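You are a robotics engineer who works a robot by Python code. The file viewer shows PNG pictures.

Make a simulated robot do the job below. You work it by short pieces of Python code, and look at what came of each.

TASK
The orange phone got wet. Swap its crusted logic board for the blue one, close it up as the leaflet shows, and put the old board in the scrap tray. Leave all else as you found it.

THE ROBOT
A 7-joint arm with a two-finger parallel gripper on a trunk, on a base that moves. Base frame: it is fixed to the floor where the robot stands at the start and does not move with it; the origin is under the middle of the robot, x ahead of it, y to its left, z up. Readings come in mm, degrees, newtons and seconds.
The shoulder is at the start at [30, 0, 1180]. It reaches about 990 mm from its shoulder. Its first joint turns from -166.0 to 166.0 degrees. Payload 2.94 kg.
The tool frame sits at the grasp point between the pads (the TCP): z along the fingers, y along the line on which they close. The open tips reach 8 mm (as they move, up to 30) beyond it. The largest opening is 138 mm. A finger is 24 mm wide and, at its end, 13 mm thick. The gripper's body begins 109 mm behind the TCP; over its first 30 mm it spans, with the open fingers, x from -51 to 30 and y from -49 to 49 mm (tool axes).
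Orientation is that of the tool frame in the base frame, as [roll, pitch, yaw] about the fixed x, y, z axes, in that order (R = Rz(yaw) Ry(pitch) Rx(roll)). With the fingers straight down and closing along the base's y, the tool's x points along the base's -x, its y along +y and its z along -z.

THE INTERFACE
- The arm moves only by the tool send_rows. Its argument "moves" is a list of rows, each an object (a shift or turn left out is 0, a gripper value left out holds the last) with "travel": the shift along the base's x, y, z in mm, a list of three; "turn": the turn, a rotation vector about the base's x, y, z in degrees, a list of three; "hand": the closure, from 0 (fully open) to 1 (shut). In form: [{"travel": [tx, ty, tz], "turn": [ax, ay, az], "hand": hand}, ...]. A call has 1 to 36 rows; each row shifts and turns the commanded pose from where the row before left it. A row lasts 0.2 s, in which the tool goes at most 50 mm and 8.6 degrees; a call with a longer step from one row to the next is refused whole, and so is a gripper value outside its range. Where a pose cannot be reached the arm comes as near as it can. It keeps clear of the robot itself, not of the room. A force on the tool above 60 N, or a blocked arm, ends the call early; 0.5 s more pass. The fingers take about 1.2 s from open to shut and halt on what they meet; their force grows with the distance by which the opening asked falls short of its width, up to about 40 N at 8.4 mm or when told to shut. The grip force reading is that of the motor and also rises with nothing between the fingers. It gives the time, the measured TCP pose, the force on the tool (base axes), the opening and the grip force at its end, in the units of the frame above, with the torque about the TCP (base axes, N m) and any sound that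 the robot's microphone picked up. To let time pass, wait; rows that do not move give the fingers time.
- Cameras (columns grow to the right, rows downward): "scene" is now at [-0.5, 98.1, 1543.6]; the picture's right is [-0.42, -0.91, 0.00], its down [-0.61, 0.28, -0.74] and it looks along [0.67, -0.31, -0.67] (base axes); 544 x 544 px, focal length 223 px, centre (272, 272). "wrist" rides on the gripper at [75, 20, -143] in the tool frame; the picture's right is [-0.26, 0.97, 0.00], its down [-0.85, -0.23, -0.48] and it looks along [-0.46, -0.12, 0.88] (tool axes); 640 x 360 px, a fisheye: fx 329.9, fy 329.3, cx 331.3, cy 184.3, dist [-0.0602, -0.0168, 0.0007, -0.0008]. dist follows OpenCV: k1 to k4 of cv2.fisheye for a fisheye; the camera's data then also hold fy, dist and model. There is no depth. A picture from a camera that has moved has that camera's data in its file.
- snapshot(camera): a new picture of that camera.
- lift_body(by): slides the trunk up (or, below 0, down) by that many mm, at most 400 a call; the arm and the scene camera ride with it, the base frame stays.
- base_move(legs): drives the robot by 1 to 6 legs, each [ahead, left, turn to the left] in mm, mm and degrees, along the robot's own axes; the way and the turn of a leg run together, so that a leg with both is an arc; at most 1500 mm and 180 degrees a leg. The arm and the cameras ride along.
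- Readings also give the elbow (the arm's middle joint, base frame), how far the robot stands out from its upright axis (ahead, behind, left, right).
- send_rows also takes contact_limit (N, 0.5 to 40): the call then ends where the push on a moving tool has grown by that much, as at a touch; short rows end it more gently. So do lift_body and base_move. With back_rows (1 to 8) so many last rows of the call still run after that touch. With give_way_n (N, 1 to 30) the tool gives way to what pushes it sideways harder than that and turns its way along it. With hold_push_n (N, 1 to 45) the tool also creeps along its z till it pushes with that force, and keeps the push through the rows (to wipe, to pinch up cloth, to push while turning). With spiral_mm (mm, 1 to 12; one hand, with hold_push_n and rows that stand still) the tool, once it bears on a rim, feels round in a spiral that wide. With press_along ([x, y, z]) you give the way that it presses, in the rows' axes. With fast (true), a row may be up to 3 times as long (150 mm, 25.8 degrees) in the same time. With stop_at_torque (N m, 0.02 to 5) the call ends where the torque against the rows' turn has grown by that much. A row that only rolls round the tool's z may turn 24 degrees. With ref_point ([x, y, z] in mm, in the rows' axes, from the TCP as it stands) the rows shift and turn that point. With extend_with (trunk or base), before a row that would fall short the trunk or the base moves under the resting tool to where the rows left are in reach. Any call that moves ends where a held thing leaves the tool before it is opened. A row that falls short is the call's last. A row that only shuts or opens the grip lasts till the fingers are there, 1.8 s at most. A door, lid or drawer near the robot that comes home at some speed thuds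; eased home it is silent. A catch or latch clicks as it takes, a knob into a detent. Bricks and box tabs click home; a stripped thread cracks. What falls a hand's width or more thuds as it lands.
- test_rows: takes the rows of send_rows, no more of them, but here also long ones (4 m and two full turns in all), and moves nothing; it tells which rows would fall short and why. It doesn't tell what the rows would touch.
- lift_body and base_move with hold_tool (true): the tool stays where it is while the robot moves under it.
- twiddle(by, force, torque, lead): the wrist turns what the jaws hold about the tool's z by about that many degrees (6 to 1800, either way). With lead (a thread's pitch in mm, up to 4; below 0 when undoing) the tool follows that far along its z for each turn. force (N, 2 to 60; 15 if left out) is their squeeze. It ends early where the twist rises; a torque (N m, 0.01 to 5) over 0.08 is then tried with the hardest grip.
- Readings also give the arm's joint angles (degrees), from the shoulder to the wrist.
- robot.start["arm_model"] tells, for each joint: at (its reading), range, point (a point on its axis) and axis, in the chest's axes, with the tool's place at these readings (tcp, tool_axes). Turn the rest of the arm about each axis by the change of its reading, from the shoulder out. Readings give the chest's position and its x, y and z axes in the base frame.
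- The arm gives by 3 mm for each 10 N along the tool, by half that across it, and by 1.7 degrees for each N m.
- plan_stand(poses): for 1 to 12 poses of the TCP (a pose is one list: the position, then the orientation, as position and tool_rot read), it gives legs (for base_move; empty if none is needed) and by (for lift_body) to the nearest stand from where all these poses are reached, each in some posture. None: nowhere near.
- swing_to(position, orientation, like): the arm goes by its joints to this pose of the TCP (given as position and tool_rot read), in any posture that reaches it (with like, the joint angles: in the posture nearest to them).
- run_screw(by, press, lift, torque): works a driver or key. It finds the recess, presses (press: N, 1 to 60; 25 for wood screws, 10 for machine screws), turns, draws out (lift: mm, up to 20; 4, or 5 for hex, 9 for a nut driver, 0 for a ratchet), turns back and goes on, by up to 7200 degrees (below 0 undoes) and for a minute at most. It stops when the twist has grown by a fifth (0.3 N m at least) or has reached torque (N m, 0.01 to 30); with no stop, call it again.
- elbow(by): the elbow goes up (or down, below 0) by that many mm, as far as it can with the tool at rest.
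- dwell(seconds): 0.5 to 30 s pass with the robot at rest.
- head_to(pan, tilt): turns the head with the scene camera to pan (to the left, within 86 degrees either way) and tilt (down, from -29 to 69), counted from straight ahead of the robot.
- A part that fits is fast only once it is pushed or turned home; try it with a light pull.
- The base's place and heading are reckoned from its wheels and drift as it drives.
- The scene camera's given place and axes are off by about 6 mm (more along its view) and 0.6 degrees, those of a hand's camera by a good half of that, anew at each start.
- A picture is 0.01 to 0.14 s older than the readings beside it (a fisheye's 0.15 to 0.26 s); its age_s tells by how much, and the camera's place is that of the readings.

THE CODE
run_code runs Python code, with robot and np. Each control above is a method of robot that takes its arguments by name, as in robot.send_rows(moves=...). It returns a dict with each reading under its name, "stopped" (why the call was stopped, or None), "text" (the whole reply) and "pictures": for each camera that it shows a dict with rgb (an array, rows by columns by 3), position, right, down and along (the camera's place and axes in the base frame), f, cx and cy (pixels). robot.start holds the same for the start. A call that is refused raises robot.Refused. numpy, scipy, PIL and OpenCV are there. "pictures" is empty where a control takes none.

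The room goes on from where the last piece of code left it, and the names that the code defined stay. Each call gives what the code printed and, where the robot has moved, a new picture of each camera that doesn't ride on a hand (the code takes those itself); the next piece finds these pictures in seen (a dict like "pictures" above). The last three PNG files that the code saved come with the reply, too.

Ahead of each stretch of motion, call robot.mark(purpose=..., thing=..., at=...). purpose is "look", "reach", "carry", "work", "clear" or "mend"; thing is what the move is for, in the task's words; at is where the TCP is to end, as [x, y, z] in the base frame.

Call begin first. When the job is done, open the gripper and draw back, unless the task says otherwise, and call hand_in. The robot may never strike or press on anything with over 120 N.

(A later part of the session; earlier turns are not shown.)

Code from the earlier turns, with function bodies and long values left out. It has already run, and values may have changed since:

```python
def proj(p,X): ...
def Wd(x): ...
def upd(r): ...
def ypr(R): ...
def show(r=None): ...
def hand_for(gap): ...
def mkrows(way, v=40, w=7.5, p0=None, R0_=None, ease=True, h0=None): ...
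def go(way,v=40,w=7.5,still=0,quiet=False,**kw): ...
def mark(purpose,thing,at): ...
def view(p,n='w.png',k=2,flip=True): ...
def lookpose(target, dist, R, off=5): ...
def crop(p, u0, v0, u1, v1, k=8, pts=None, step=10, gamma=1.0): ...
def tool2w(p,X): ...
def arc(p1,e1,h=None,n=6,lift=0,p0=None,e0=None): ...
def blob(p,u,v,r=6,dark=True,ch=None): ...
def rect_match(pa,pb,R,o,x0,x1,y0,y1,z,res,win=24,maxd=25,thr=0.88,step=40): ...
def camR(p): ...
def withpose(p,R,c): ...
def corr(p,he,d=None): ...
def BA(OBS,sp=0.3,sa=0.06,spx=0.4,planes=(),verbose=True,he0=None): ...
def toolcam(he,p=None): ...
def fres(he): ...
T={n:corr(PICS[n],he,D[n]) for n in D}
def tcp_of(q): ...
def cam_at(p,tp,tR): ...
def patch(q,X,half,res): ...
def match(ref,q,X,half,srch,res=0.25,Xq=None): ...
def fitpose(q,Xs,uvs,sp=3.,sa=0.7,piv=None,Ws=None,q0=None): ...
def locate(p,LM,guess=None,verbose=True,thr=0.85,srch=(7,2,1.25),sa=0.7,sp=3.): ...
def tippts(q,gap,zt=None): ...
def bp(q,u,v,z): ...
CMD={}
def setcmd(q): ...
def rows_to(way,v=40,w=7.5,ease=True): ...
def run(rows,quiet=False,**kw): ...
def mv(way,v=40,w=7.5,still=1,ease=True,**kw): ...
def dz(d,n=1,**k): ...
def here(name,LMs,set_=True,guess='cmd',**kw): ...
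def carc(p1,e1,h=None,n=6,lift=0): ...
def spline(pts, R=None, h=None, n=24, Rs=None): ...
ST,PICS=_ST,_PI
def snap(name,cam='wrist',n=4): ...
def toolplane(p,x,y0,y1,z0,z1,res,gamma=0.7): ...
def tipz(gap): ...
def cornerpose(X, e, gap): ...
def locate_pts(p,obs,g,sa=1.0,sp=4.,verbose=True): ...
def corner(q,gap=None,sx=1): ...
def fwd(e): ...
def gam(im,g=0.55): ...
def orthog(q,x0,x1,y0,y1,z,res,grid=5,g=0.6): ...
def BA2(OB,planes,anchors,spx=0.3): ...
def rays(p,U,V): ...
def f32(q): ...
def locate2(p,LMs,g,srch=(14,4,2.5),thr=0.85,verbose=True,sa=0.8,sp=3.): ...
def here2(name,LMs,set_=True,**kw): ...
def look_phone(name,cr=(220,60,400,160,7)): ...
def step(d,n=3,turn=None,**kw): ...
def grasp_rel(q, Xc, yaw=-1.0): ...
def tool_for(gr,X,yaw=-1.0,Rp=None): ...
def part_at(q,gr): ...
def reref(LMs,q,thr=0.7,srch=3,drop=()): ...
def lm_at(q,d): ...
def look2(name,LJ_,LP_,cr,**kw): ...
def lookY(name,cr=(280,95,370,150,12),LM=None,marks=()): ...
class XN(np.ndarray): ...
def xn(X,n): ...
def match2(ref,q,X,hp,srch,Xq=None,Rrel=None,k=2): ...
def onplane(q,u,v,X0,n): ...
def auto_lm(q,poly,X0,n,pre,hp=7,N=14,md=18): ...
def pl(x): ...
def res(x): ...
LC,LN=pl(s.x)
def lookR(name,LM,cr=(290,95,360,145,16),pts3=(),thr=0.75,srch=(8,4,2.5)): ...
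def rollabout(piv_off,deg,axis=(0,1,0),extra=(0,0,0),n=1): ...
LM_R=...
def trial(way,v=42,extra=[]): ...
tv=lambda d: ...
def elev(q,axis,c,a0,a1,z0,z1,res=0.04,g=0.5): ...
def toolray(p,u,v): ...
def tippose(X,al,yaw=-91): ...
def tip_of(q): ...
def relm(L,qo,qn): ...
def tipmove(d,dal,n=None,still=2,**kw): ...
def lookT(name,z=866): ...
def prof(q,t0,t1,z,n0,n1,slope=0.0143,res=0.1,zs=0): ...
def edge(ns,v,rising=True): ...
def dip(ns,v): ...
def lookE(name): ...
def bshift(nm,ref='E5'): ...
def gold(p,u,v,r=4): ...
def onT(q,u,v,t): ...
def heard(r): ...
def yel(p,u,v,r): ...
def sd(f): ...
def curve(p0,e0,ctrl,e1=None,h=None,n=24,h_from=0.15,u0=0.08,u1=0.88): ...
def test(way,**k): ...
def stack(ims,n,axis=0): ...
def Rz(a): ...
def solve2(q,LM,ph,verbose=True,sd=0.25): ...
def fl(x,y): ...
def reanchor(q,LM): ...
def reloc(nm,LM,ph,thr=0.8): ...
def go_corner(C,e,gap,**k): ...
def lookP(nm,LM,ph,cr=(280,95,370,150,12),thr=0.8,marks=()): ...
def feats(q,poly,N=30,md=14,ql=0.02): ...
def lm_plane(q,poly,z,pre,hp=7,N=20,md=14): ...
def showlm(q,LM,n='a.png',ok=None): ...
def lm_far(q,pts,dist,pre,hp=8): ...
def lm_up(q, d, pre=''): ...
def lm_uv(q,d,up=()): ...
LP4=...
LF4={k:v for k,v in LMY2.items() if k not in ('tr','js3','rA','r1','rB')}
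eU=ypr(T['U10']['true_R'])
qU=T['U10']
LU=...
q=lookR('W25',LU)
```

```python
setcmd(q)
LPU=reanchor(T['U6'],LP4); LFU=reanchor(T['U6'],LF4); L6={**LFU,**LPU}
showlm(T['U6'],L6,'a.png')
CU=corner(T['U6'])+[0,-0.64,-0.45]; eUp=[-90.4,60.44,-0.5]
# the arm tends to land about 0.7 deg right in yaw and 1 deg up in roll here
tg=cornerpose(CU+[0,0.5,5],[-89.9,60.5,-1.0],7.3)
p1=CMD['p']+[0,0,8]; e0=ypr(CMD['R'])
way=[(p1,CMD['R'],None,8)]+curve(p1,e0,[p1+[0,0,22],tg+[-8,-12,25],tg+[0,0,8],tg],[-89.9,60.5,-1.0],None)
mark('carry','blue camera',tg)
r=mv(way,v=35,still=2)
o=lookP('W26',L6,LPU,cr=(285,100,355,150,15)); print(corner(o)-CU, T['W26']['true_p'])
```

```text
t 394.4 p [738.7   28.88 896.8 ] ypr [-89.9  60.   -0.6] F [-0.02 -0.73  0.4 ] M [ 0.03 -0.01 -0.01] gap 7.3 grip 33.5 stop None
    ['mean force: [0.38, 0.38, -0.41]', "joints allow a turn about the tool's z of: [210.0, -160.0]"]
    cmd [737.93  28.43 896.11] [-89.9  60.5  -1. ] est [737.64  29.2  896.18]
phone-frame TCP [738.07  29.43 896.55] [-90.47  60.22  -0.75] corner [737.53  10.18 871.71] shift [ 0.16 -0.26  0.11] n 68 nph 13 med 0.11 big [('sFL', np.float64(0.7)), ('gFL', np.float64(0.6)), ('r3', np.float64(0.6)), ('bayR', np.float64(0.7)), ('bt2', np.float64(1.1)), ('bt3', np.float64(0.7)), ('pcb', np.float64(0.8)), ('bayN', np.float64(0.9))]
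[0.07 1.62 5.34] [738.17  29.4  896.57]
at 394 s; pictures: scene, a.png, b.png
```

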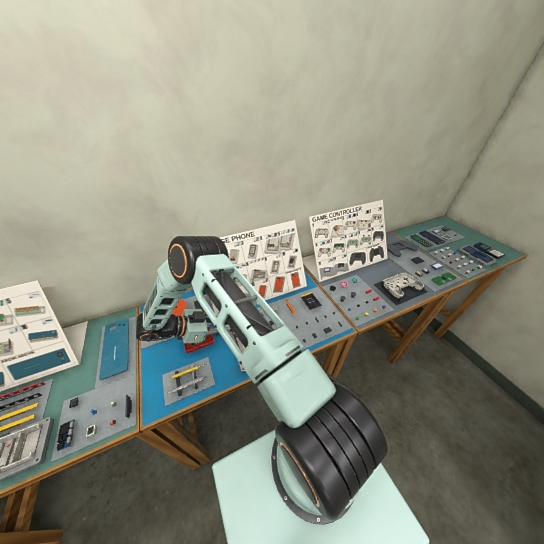

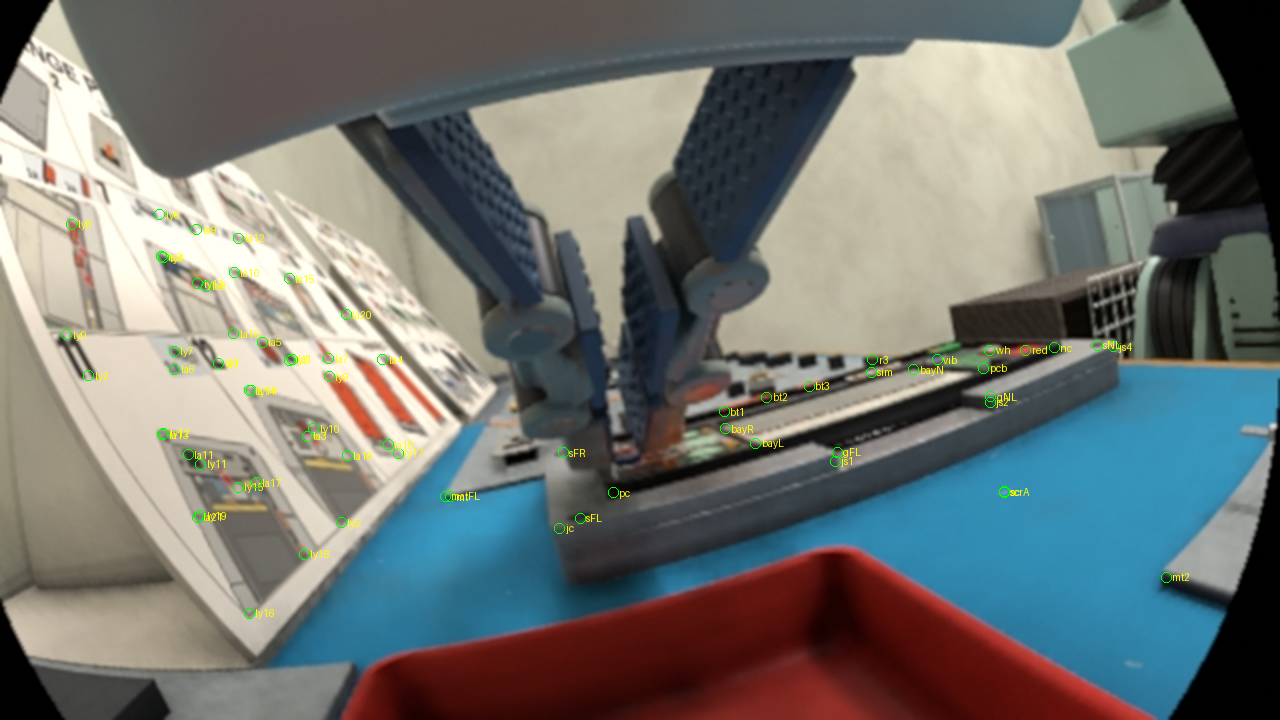

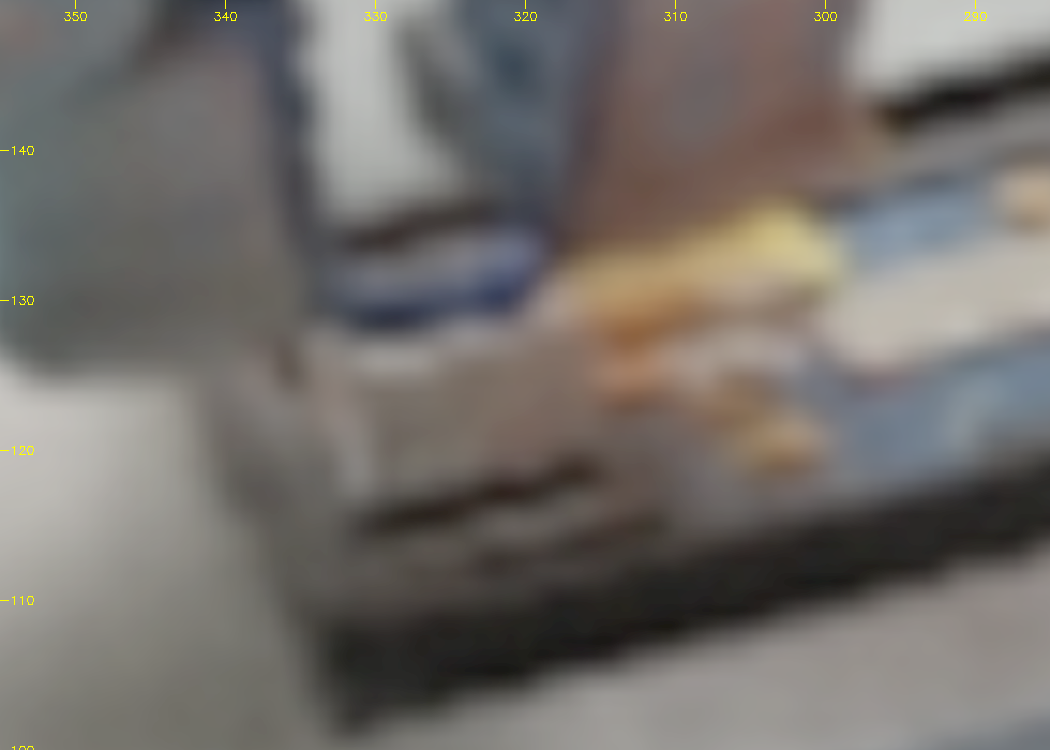

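```python
setcmd(o)
r=run([tv([-0.1,-1.0,-0.7]),tv([0,-0.4,-1.5]),{},{}],quiet=True); print(ST['f'],heard(r))
o=lookP('W27',L6,LPU,cr=(285,100,355,150,15)); print(corner(o)-CU, T['W27']['true_p'])
```

```text
[ 0.32 -0.02  0.1 ] []
phone-frame TCP [738.37  26.71 894.49] [-90.66  60.14  -0.32] corner [737.99   7.5  869.62] shift [ 0.13 -0.14  0.1 ] n 68 nph 13 med 0.12 big [('sc', np.float64(0.8)), ('sFL', np.float64(0.7)), ('sNL', np.float64(1.0)), ('gFL', np.float64(0.5)), ('scrA', np.float64(0.8)), ('r3', np.float64(0.5)), ('bayR', np.float64(0.7)), ('bt2', np.float64(0.5)), ('bt3', np.float64(0.5))]
[ 0.53 -1.06  3.25] [738.46  26.77 894.51]
at 395 s; pictures: scene, b.png
```

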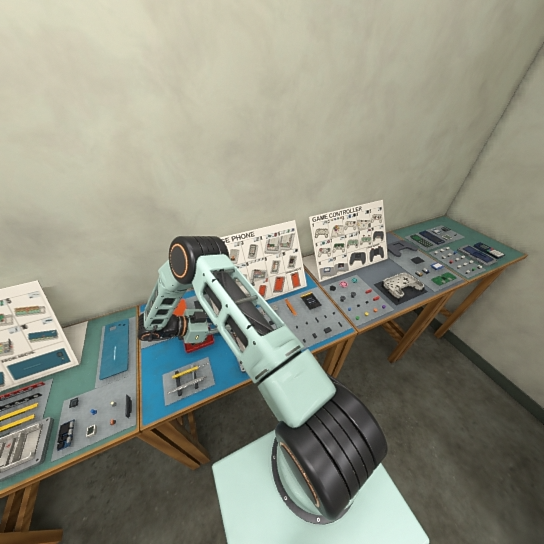

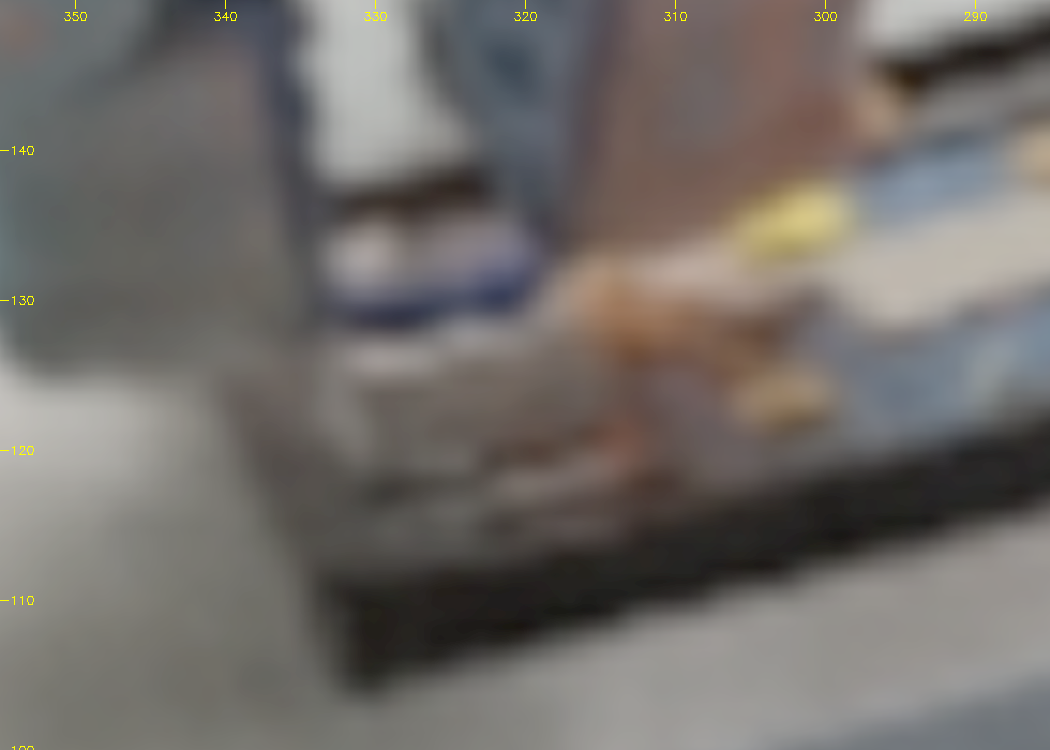

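```python
f,h,r=step([-0.15,0.85,-0.9],n=1)
o=lookP('W28',L6,LPU,cr=(285,100,355,150,15)); print(corner(o)-CU, T['W28']['true_p'])
```

```text
cmd [737.82  28.88 893.45] F [-0.34  0.23  0.15] M [0.   0.03 0.01] gap 7.3 grip 33.7 [] 
phone-frame TCP [738.63  27.92 893.37] [-90.51  60.14  -0.4 ] corner [738.26   8.71 868.5 ] shift [ 0.09 -0.37  0.02] n 68 nph 13 med 0.11 big [('sc', np.float64(0.9)), ('sNL', np.float64(0.6)), ('gFL', np.float64(0.6)), ('scrA', np.float64(0.9)), ('bayR', np.float64(0.7)), ('bt2', np.float64(0.5)), ('bt3', np.float64(0.7))]
[0.8  0.15 2.13] [738.69  27.67 893.39]
at 396 s; pictures: scene, b.png
```

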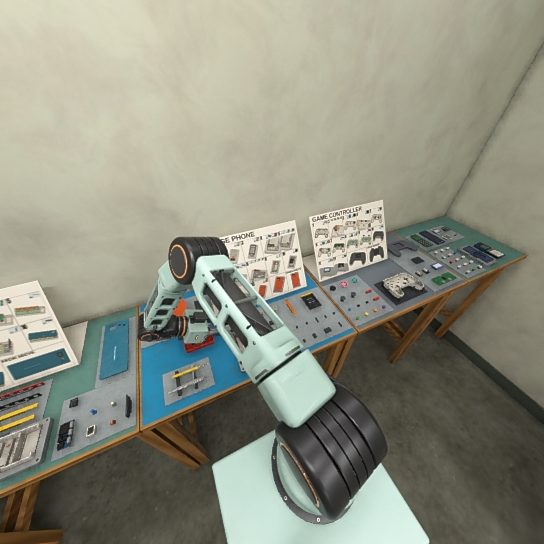

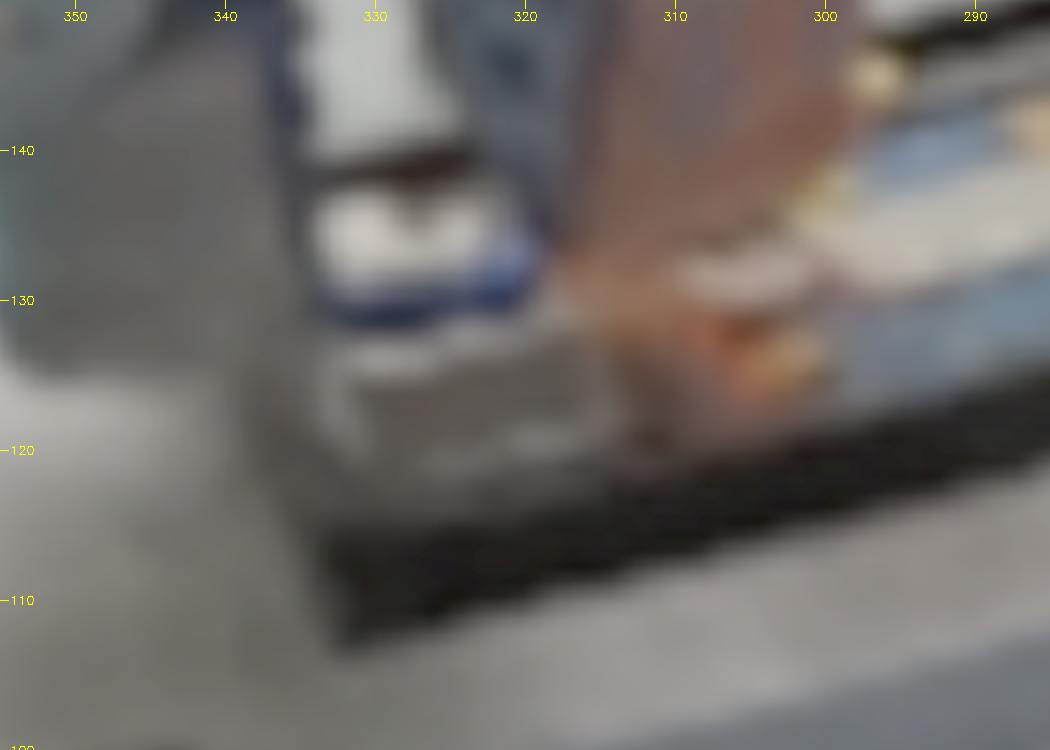

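```python
r=run([tv([-0.55,0,-0.4]),tv([0,0,-0.8]),{},{}],quiet=True); print(ST['f'],heard(r))
o=lookP('W29',L6,LPU,cr=(285,100,355,150,15)); print(corner(o)-CU, T['W29']['true_p'])
```

```text
[ 0.09  1.26 -0.2 ] []
phone-frame TCP [737.4   27.85 892.41] [-90.74  60.13  -0.28] corner [737.01   8.64 867.54] shift [ 0.11 -0.1   0.16] n 69 nph 13 med 0.09 big [('sc', np.float64(1.0)), ('scrA', np.float64(1.0)), ('bayR', np.float64(0.6)), ('bt1', np.float64(0.7)), ('bt2', np.float64(0.7))]
[-0.45  0.08  1.17] [737.42  28.03 892.43]
at 397 s; pictures: scene, b.png
```

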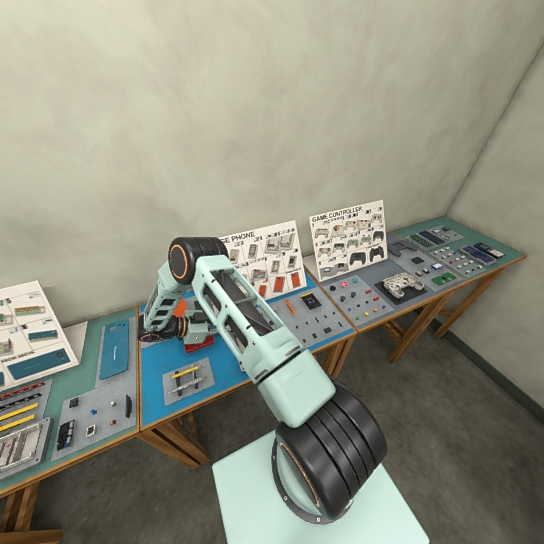

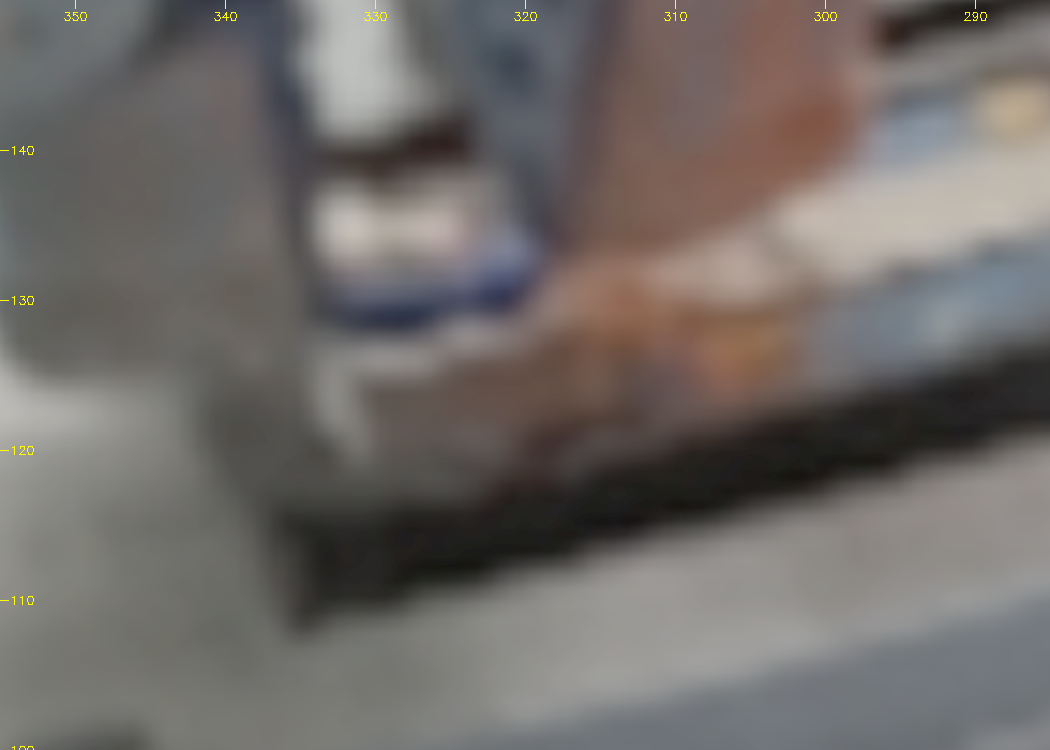

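```python
mark('work','blue camera',CMD['p']+[0,0,-2.5])
f,h,r=step([0.1,0.0,-2.5],n=3)
o=lookP('W30',L6,LPU,cr=(285,100,355,150,15)); print(corner(o)-CU, T['W30']['true_p'])
stack([crop(PICS[n],295,102,345,142,14,gamma=0.6) for n in ['U6','W30']],'b.png')
```

```text
cmd [737.37  28.88 889.75] F [-0.09 -0.27  2.43] M [-0.04 -0.03  0.02] gap 7.3 grip 33.1 ['heard: snap'] 
phone-frame TCP [737.57  27.53 891.3 ] [-90.77  60.23  -0.25] corner [737.19   8.28 866.46] shift [0.07 0.07 0.16] n 69 nph 13 med 0.07 big [('bt2', np.float64(1.3))]
[-0.28 -0.28  0.09] [737.57  27.83 891.32]
at 398 s; pictures: scene, b.png
```

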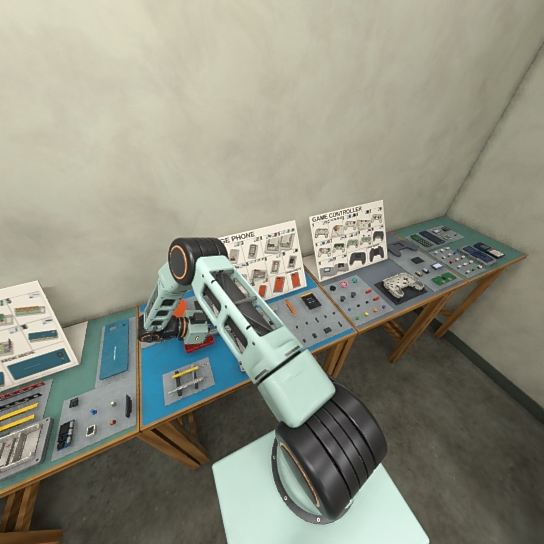

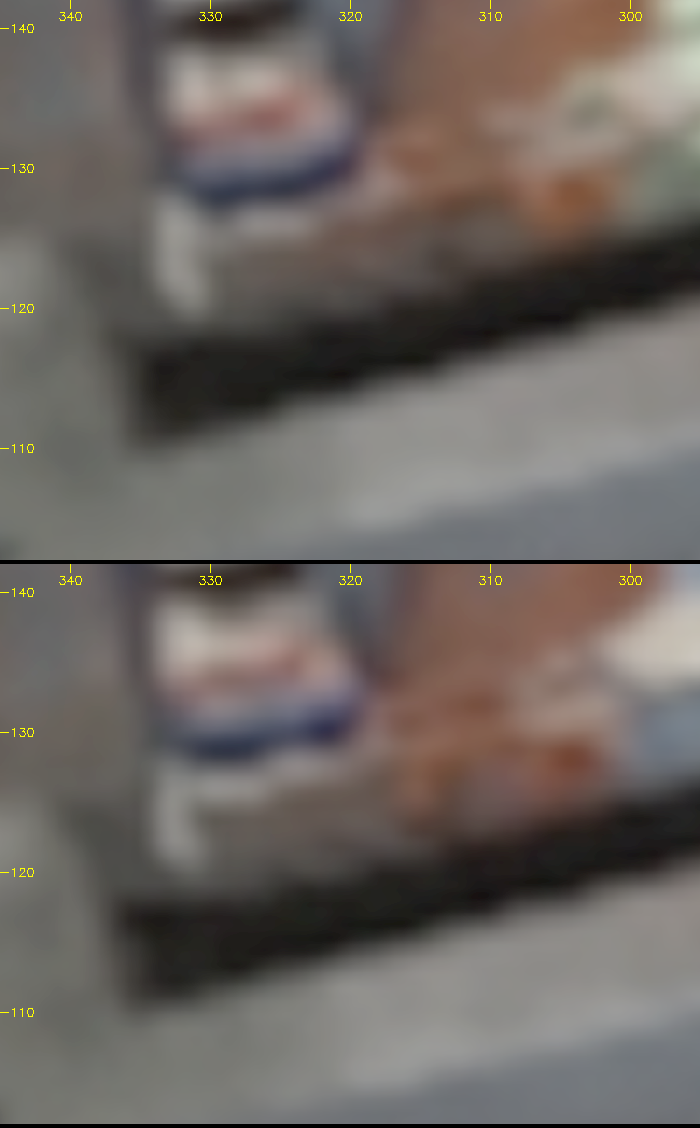

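```python
for nm in ['Y5','Y6','Y7','Y8','Y9','Y10','Y11','Y12','Y13']:
    q=T[nm]; print(nm,q['true_p'],ypr(q['true_R']),corner(q),q['gap'],q['true_p']-q['tp'])
mark('clear','blue camera',CMD['p']+[0,0,10])
r=run([tv([0,0,1.2]),{'hand':hand_for(11)}],quiet=True); print(r['finger_gap'],heard(r))
qY=T['Y12']; eY=ypr(qY['true_R']); tgY=qY['true_p']+[0.8,0,6.5]
p1=CMD['p']+[0,0,8]; e0=ypr(CMD['R'])
way=[(p1,CMD['R'],None,8)]+curve(p1,e0,[p1+[0,0,15],tgY+[10,15,20],tgY],eY+[-0.5,0,0.6],hand_for(15))
mark('reach','yellow camera',tgY)
r=mv(way,v=35,still=2)
q=lookR('W31',LM_R)
view(PICS['Y12'],'a.png'); view(PICS['W31'],'w.png')
```

```text
Y5 [736.91  40.21 892.5 ] [-90.97  59.75  -0.27] [736.45  20.72 867.24] 13.6 [-1.26  0.52 -0.1 ]
Y6 [737.7   41.19 892.12] [-90.91  60.2   -0.27] [737.26  21.78 867.17] 9.5 [-0.29  0.41 -0.28]
Y7 [740.05  40.49 895.97] [-90.14  59.84  -1.39] [739.29  21.57 871.09] 5.4 [ 0.37  0.21 -0.13]
Y8 [737.6   40.95 897.22] [-90.87  60.23  -0.14] [737.23  21.17 872.08] 14.8 [-0.71 -0.21  0.02]
Y9 [737.63  40.71 892.69] [-90.89  60.25  -0.15] [737.25  21.25 867.75] 9.7 [-0.17 -0.02  0.19]
Y10 [737.64  40.42 904.92] [-90.97  60.2    0.11] [737.36  20.99 879.96] 9.7 [-0.    0.25  1.22]
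Y11 [651.87 -89.08 891.94] [-90.34  60.14  -0.92] [ 651.28 -108.48  866.96] 9.7 [-0.55  0.93 -1.26]
Y12 [654.59 -92.15 888.86] [-91.44  59.9    0.31] [ 654.26 -111.45  863.8 ] 9.7 [ 0.84  0.61 -0.64]
Y13 [656.2  -92.15 896.57] [-91.58  59.96   0.33] [ 655.83 -111.83  871.33] 15.1 [ 0.47  0.31 -0.93]
10.4 []
t 400.5 p [656.78 -92.5  895.6 ] ypr [-90.7  60.    0.5] F [ 0.07  0.12 -0.2 ] M [-0.02  0.03  0.02] gap 15.4 grip 0.1 stop None
    ['mean force: [0.05, -0.06, -0.47]', "joints allow a turn about the tool's z of: [210.0, -170.0]"]
    cmd [655.39 -92.15 895.36] [-91.94  59.9    0.91] est [656.15 -91.94 895.35]
true [656.49 -91.53 894.9 ] [-90.99  60.32   0.3 ] corner [ 656.31 -111.39  869.76] | -read [-0.29  0.97 -0.7 ] | n 32 med 0.09 bad [] sd [0.12 0.27 0.11]
at 401 s; pictures: scene, b.png, a.png, w.png
```

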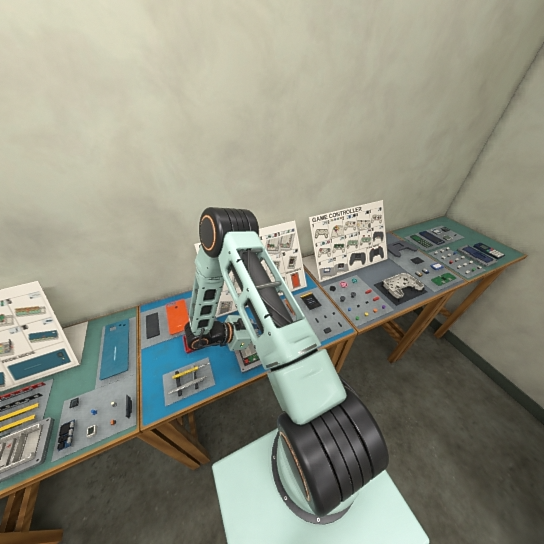

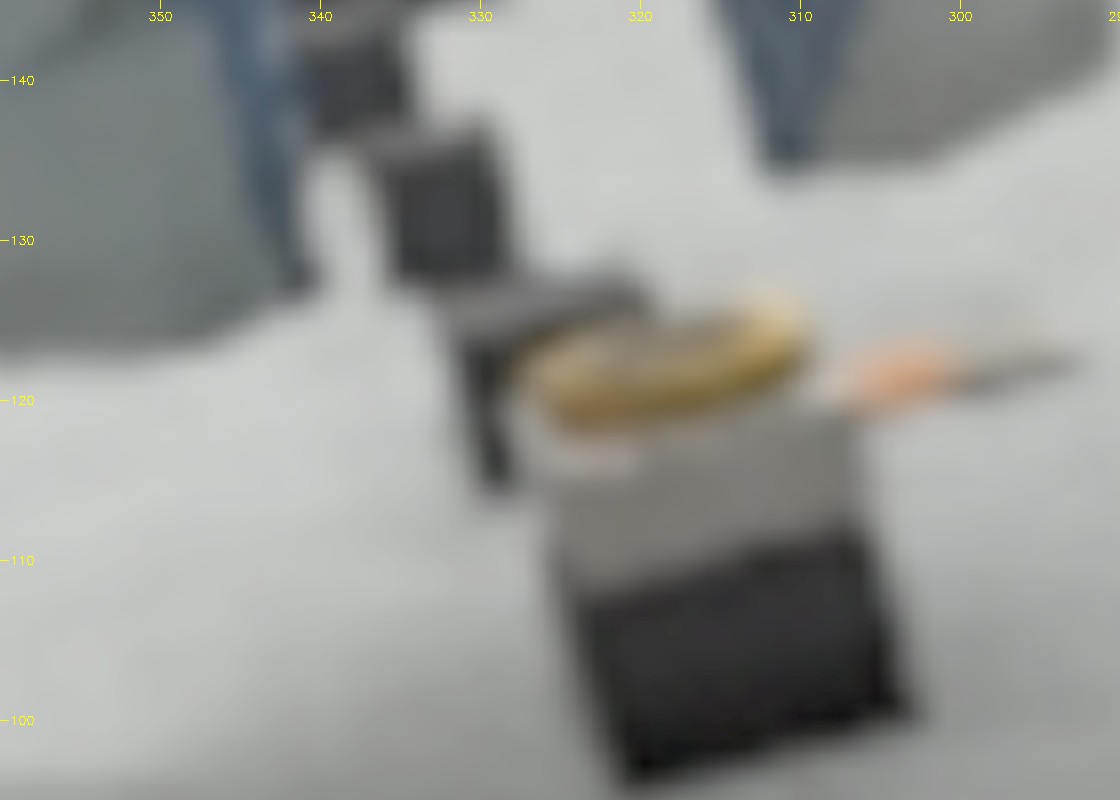

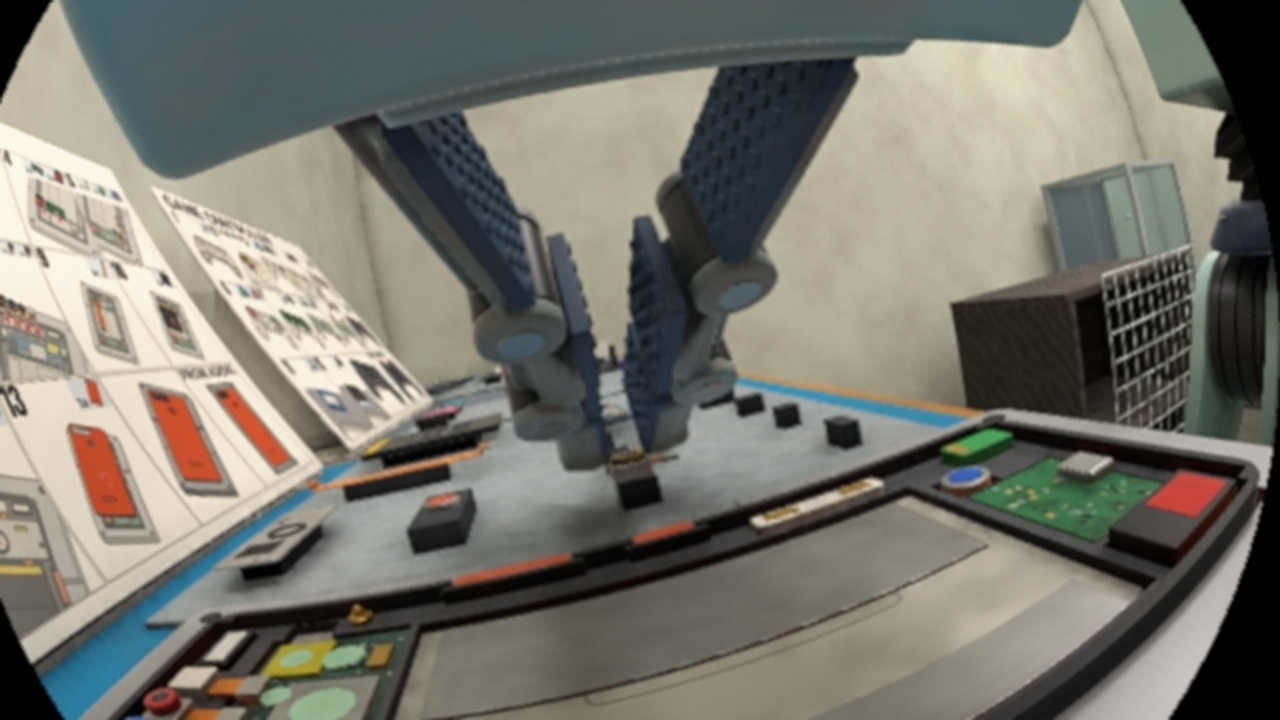

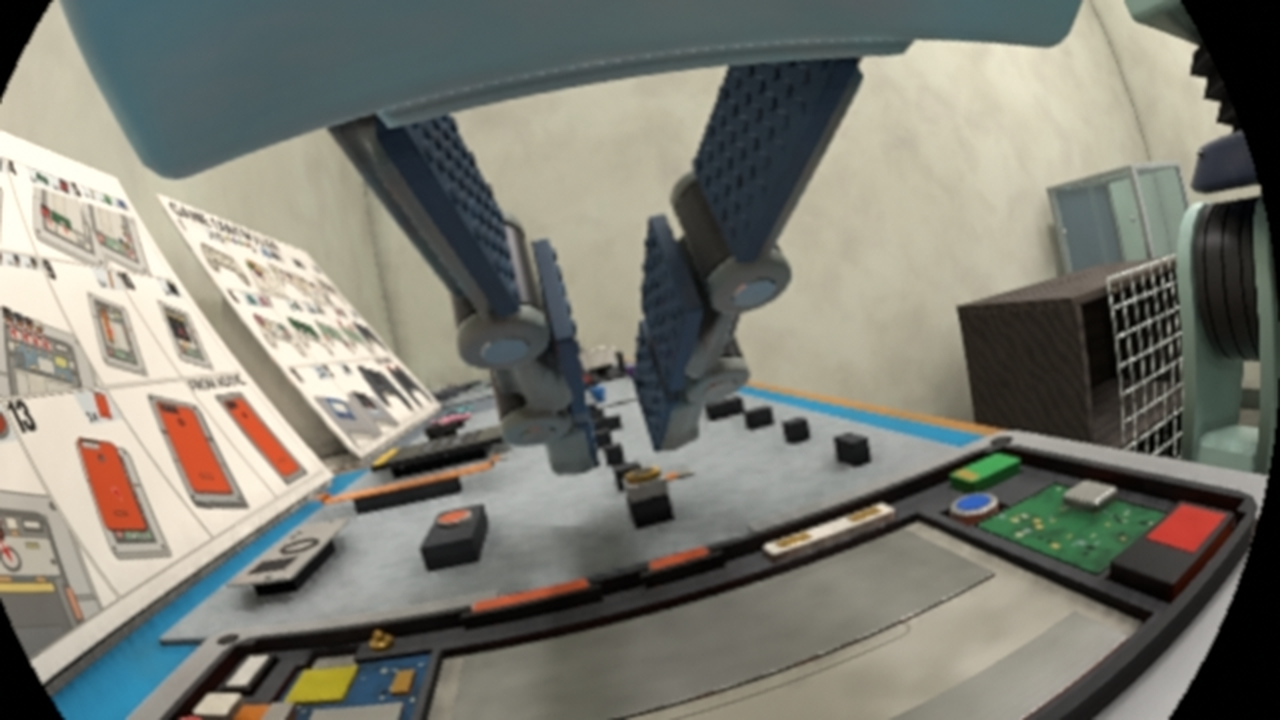

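```python
LY={**lm_up(qY,{'r1':((843,432),855.5,12),'r2':((787,414),855.5,9),'r3':((750,404),855.5,8),'yr':((640,494),853.5,9),
  'sn':((442,502),862,9),'sr':((437,535),855,15),'fx':((480,452),862,7),'fr':((447,474),853,6),'fl':((348,492),853,7),'pr':((262,570),854,9)}),
  **lm_at(qY,{'js':(fl(995,419),863.6,6),'js2':(fl(210,619),863.6,6),'mat':(fl(150,624),850.8,7),'pl':(fl(287,530),862,8)}),
  **auto_lm(qY,[(10,190),(115,190),(300,465),(60,600),(10,590)],LC,LN,'g',N=18),**auto_lm(qY,[(170,205),(280,255),(420,400),(350,440)],LC,LN,'h',N=6),
  **lm_far(qY,[(953,305),(1045,188),(1130,165),(1105,275),(1075,300)],2200,'f')}
for nm in ['Y11','Y12','Y13','W31']:
    print(nm,end=' '); qq=locate2(dict(PICS[nm]),LY,T[nm],thr=0.8,srch=(6,3,2.5))
T['W31']=qq; setcmd(qq)
tg=qY['true_p'].copy(); Ry_=CMD['R'].copy()
tg=cornerpose(corner(qY),ypr(Ry_),9.7)
mark('reach','yellow camera',tg)
r=mv([(tg+[0.3,0.,3.5],Ry_,None),(tg+[0.2,0.,0.2],Ry_,None)],v=4,still=2,contact_limit=4)
q=lookR('W32',LY)
print(corner(q,9.7)-corner(qY), ypr(q['true_R'])-eY)
stack([crop(PICS[n],295,108,355,145,14,gamma=0.6) for n in ['Y12','W32']],'b.png')
```

```text
Y11 true [651.87 -89.05 891.95] [-90.33  60.13  -0.94] corner [ 651.28 -108.45  866.97] | -read [-0.55  0.96 -1.25] | n 42 med 0.06 bad [] sd [0.08 0.13 0.06]
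Y12 true [654.59 -92.16 888.86] [-91.43  59.9    0.31] corner [ 654.26 -111.46  863.8 ] | -read [ 0.83  0.61 -0.64] | n 42 med 0.0 bad [] sd [0.08 0.13 0.05]
Y13 true [655.93 -92.24 896.52] [-91.55  59.84   0.41] corner [ 655.61 -111.87  871.23] | -read [ 0.19  0.22 -0.98] | n 42 med 0.08 bad ['fx'] sd [0.09 0.13 0.07]
W31 true [656.43 -91.75 894.79] [-91.02  60.2    0.41] corner [ 656.29 -111.55  869.62] | -read [-0.35  0.76 -0.81] | n 42 med 0.06 bad ['fx'] sd [0.09 0.13 0.06]
t 401.7 p [654.32 -93.76 889.4 ] ypr [-91.5  59.8   1.3] F [-0.54  0.48  0.3 ] M [-0.02 -0.01  0.02] gap 15.4 grip 0.1 stop None
    ['mean force: [-0.36, 0.14, -0.19]', "joints allow a turn about the tool's z of: [210.0, -170.0]"]
    cmd [654.6  -92.02 888.95] [-91.02  60.2    0.41] est [653.97 -93.   888.59]
true [653.48 -92.4  889.57] [-91.91  60.04   1.24] corner [ 653.46 -112.14  864.35] | -read [-0.84  1.36  0.17] | n 42 med 0.04 bad [] sd [0.08 0.13 0.05]
[-0.79 -0.32  0.77] [-0.47  0.15  0.94]
at 402 s; pictures: scene, b.png
```

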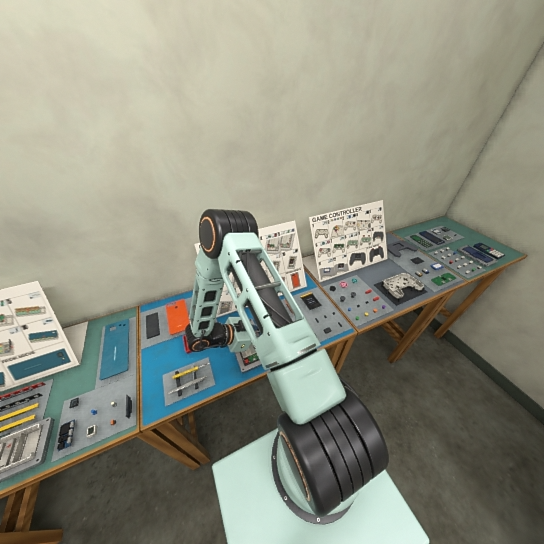

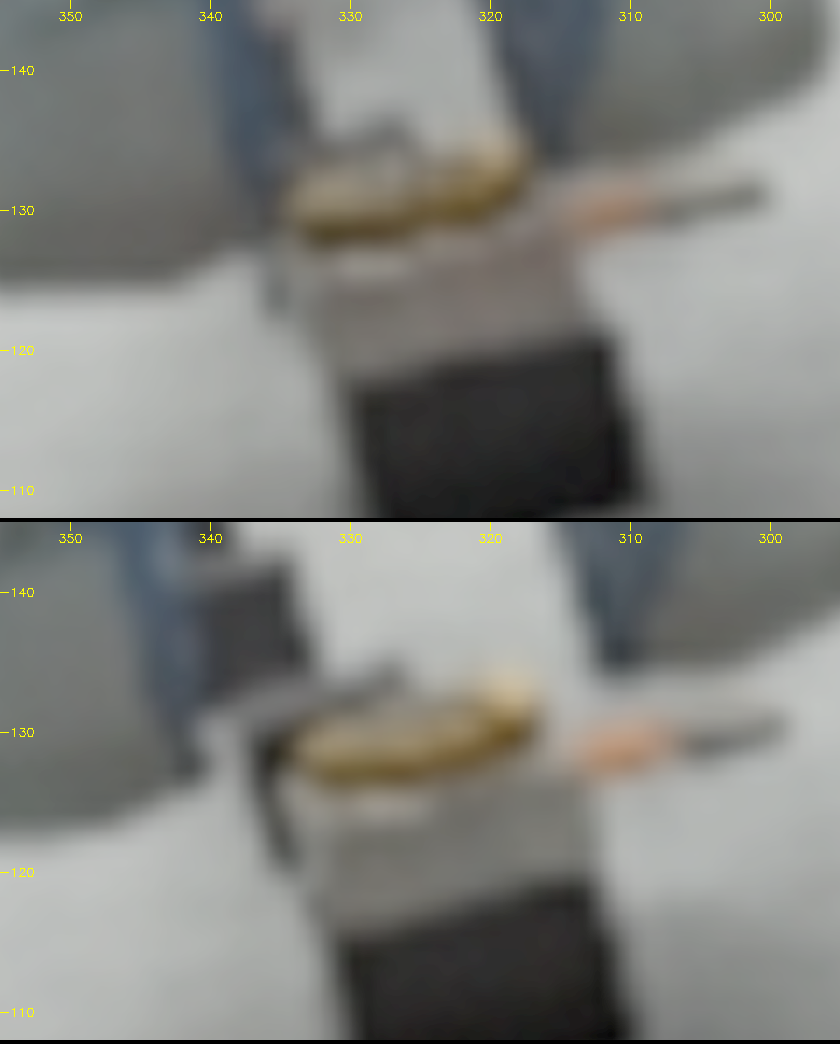

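```python
setcmd(q)
f,h,r=step([-0.1,0.0,-0.8],n=1)
q=lookR('W33',LY)
print(corner(q,9.7)-corner(qY), ypr(q['true_R'])-eY)
stack([crop(PICS[n],295,108,355,145,14,gamma=0.6) for n in ['Y12','W33']],'b.png')
```

```text
cmd [653.38 -92.4  888.77] F [-0.44  0.4   0.03] M [-0.02 -0.01 -0.01] gap 15.4 grip 0.1 [] 
true [653.53 -92.39 888.38] [-91.89  60.03   1.22] corner [ 653.51 -112.13  863.15] | -read [-1.49  2.11 -0.12] | n 42 med 0.05 bad [] sd [0.08 0.13 0.05]
[-0.74 -0.3  -0.43] [-0.45  0.13  0.92]
at 402 s; pictures: scene, b.png
```

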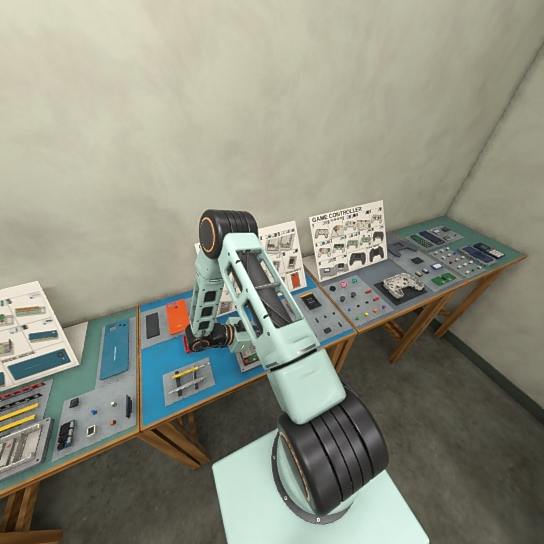

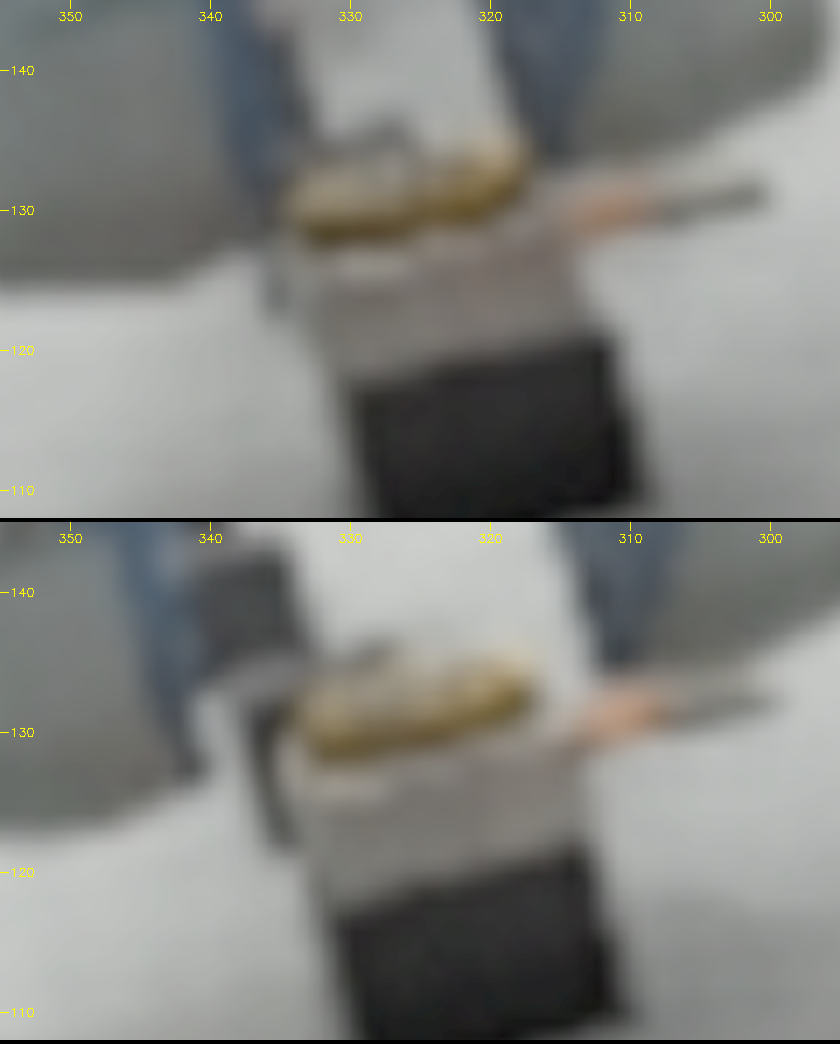

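```python
r=run([{'hand':hand_for(5)},{},{}])
q=lookR('W34',LY)
print(corner(q)-corner(qY), ypr(q['true_R'])-eY)
stack([crop(PICS[n],295,112,345,142,14,gamma=0.6) for n in ['Y9','Y12','W34']],'b.png')
X=np.array([653.15,-109.5,865.85])
ims=[]
for nm in ['W7','H9','W20','W11']:
    u,v=proj(T[nm],Wd(X)); u0=int(u)-16; v0=int(v)-14
    if v0<0: continue
    ring=[proj(T[nm],Wd(X+4.75*np.array([np.cos(a),np.sin(a),0]))) for a in np.linspace(0,2*np.pi,9)[:-1]]
    ims.append(crop(PICS[nm],u0,v0,u0+32,v0+24,16,pts=ring,gamma=0.7))
stack(ims,'a.png',1)
```

```text
t 403.4 p [655.03 -94.5  888.5 ] ypr [-91.5  59.8   1.3] F [ 0.71 -0.33  0.9 ] M [ 0.05 -0.02  0.01] gap 9.6 grip 25.6 stop None
    ['mean force: [-0.09, 0.02, -0.25]', "joints allow a turn about the tool's z of: [210.0, -170.0]"]
    cmd [653.38 -92.4  888.77] [-91.91  60.04   1.24] est [654.19 -93.15 888.67]
true [653.57 -92.35 888.4 ] [-91.91  60.02   1.25] corner [ 653.56 -111.7   863.39] | -read [-1.46  2.16 -0.1 ] | n 42 med 0.05 bad [] sd [0.08 0.13 0.05]
[-0.7  -0.25 -0.4 ] [-0.47  0.12  0.94]
at 403 s; pictures: scene, b.png, a.png
```

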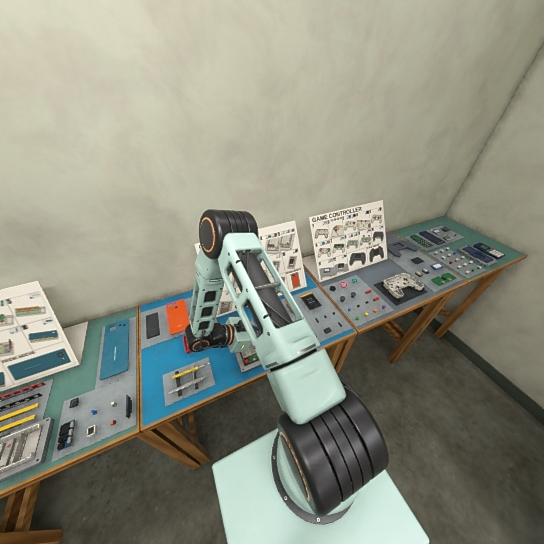

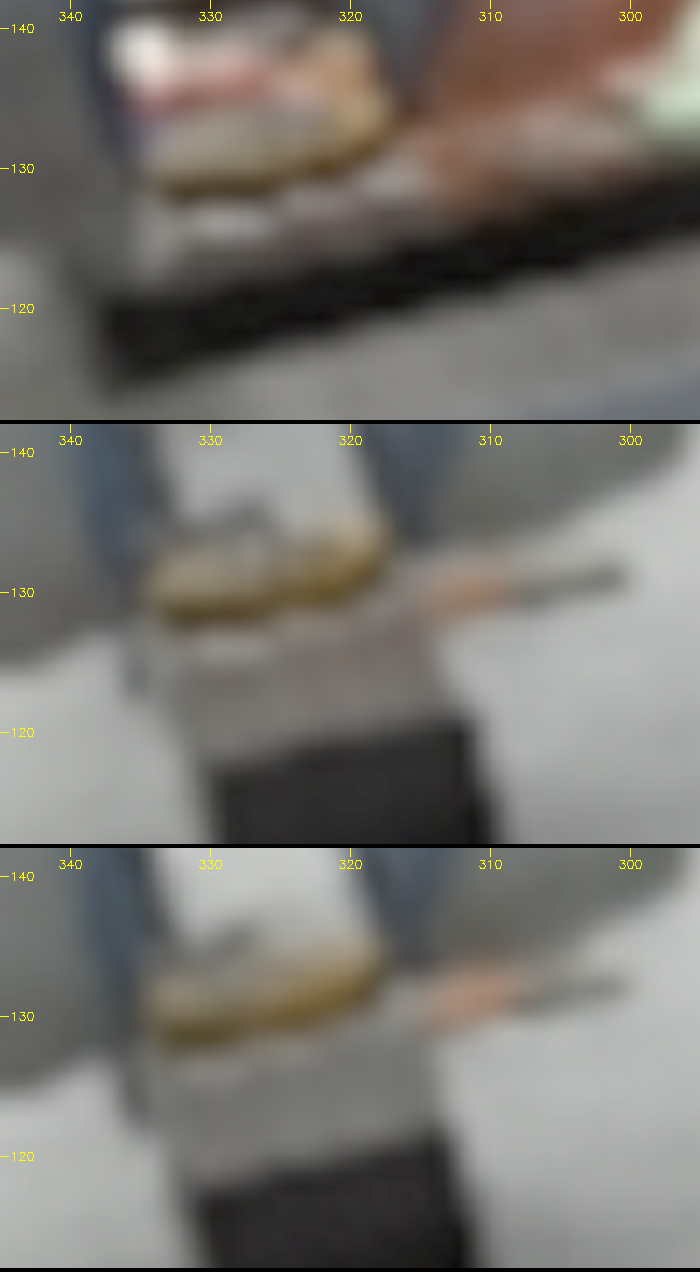

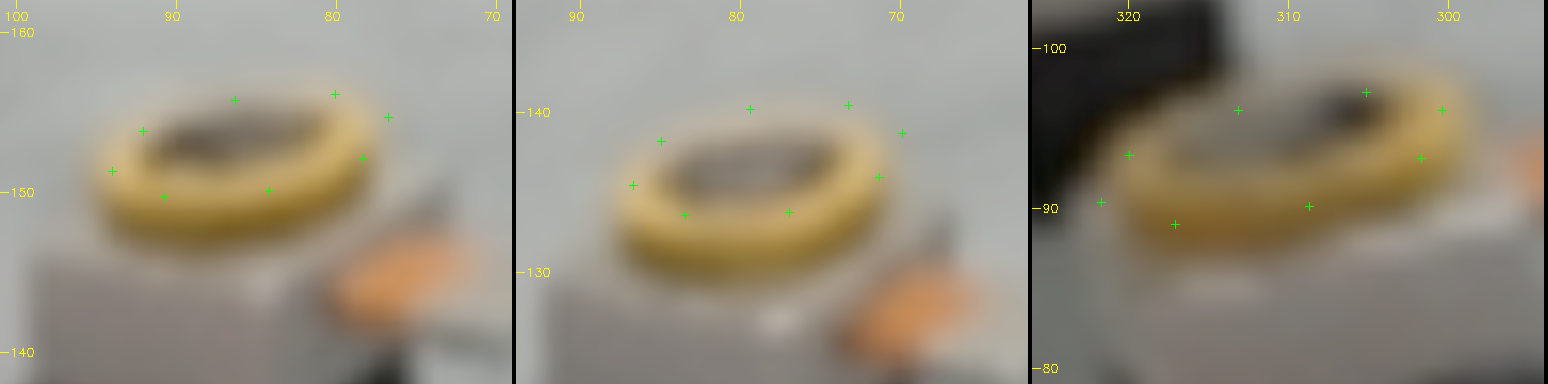

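```python
setcmd(q)
LPY=reanchor(T['Y9'],{k:v for k,v in LP4.items() if k not in('bt1',)}); LFY=reanchor(T['Y9'],{k:v for k,v in LF4.items() if k not in('sFR',)}); L9={**LFY,**LPY}
CY=corner(T['Y9'])+[0,-0.25,-1.55]; eYp=[-91.36,60.02,0.9]
tg=cornerpose(CY+[0,-0.3,6],[-90.9,60.2,0.4],9.6)
p1=CMD['p']+[0,0,8]; e0=ypr(CMD['R'])
way=[(p1,CMD['R'],None,8)]+curve(p1,e0,[p1+[0,0,22],tg+[-8,-12,25],tg+[0,0,8],tg],[-90.9,60.2,0.4],None)
mark('carry','yellow camera',tg)
r=mv(way,v=35,still=2)
o=lookP('W35',L9,LPY,cr=(285,100,355,150,15)); print(corner(o)-CY, T['W35']['true_p'])
```

```text
t 405.4 p [736.95  38.03 896.8 ] ypr [-90.6  60.    0.5] F [-0.9  0.7 -0.2] M [-0.01 -0.    0.02] gap 9.6 grip 25.0 stop None
    ['mean force: [0.68, 0.19, -0.26]', "joints allow a turn about the tool's z of: [210.0, -160.0]"]
    cmd [737.35  40.13 897.15] [-90.9  60.2   0.4] est [735.49  40.19 896.7 ]
phone-frame TCP [737.91  38.05 896.52] [-91.28  60.21   0.48] corner [737.72  18.62 871.57] shift [-0.26 -0.06 -0.04] n 67 nph 12 med 0.1 big [('ly5', np.float64(0.8)), ('gFL', np.float64(1.0)), ('r3', np.float64(0.8)), ('bt2', np.float64(0.6)), ('sim', np.float64(0.7))]
[ 0.47 -2.39  5.38] [737.69  37.88 896.51]
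at 405 s; pictures: scene, b.png
```

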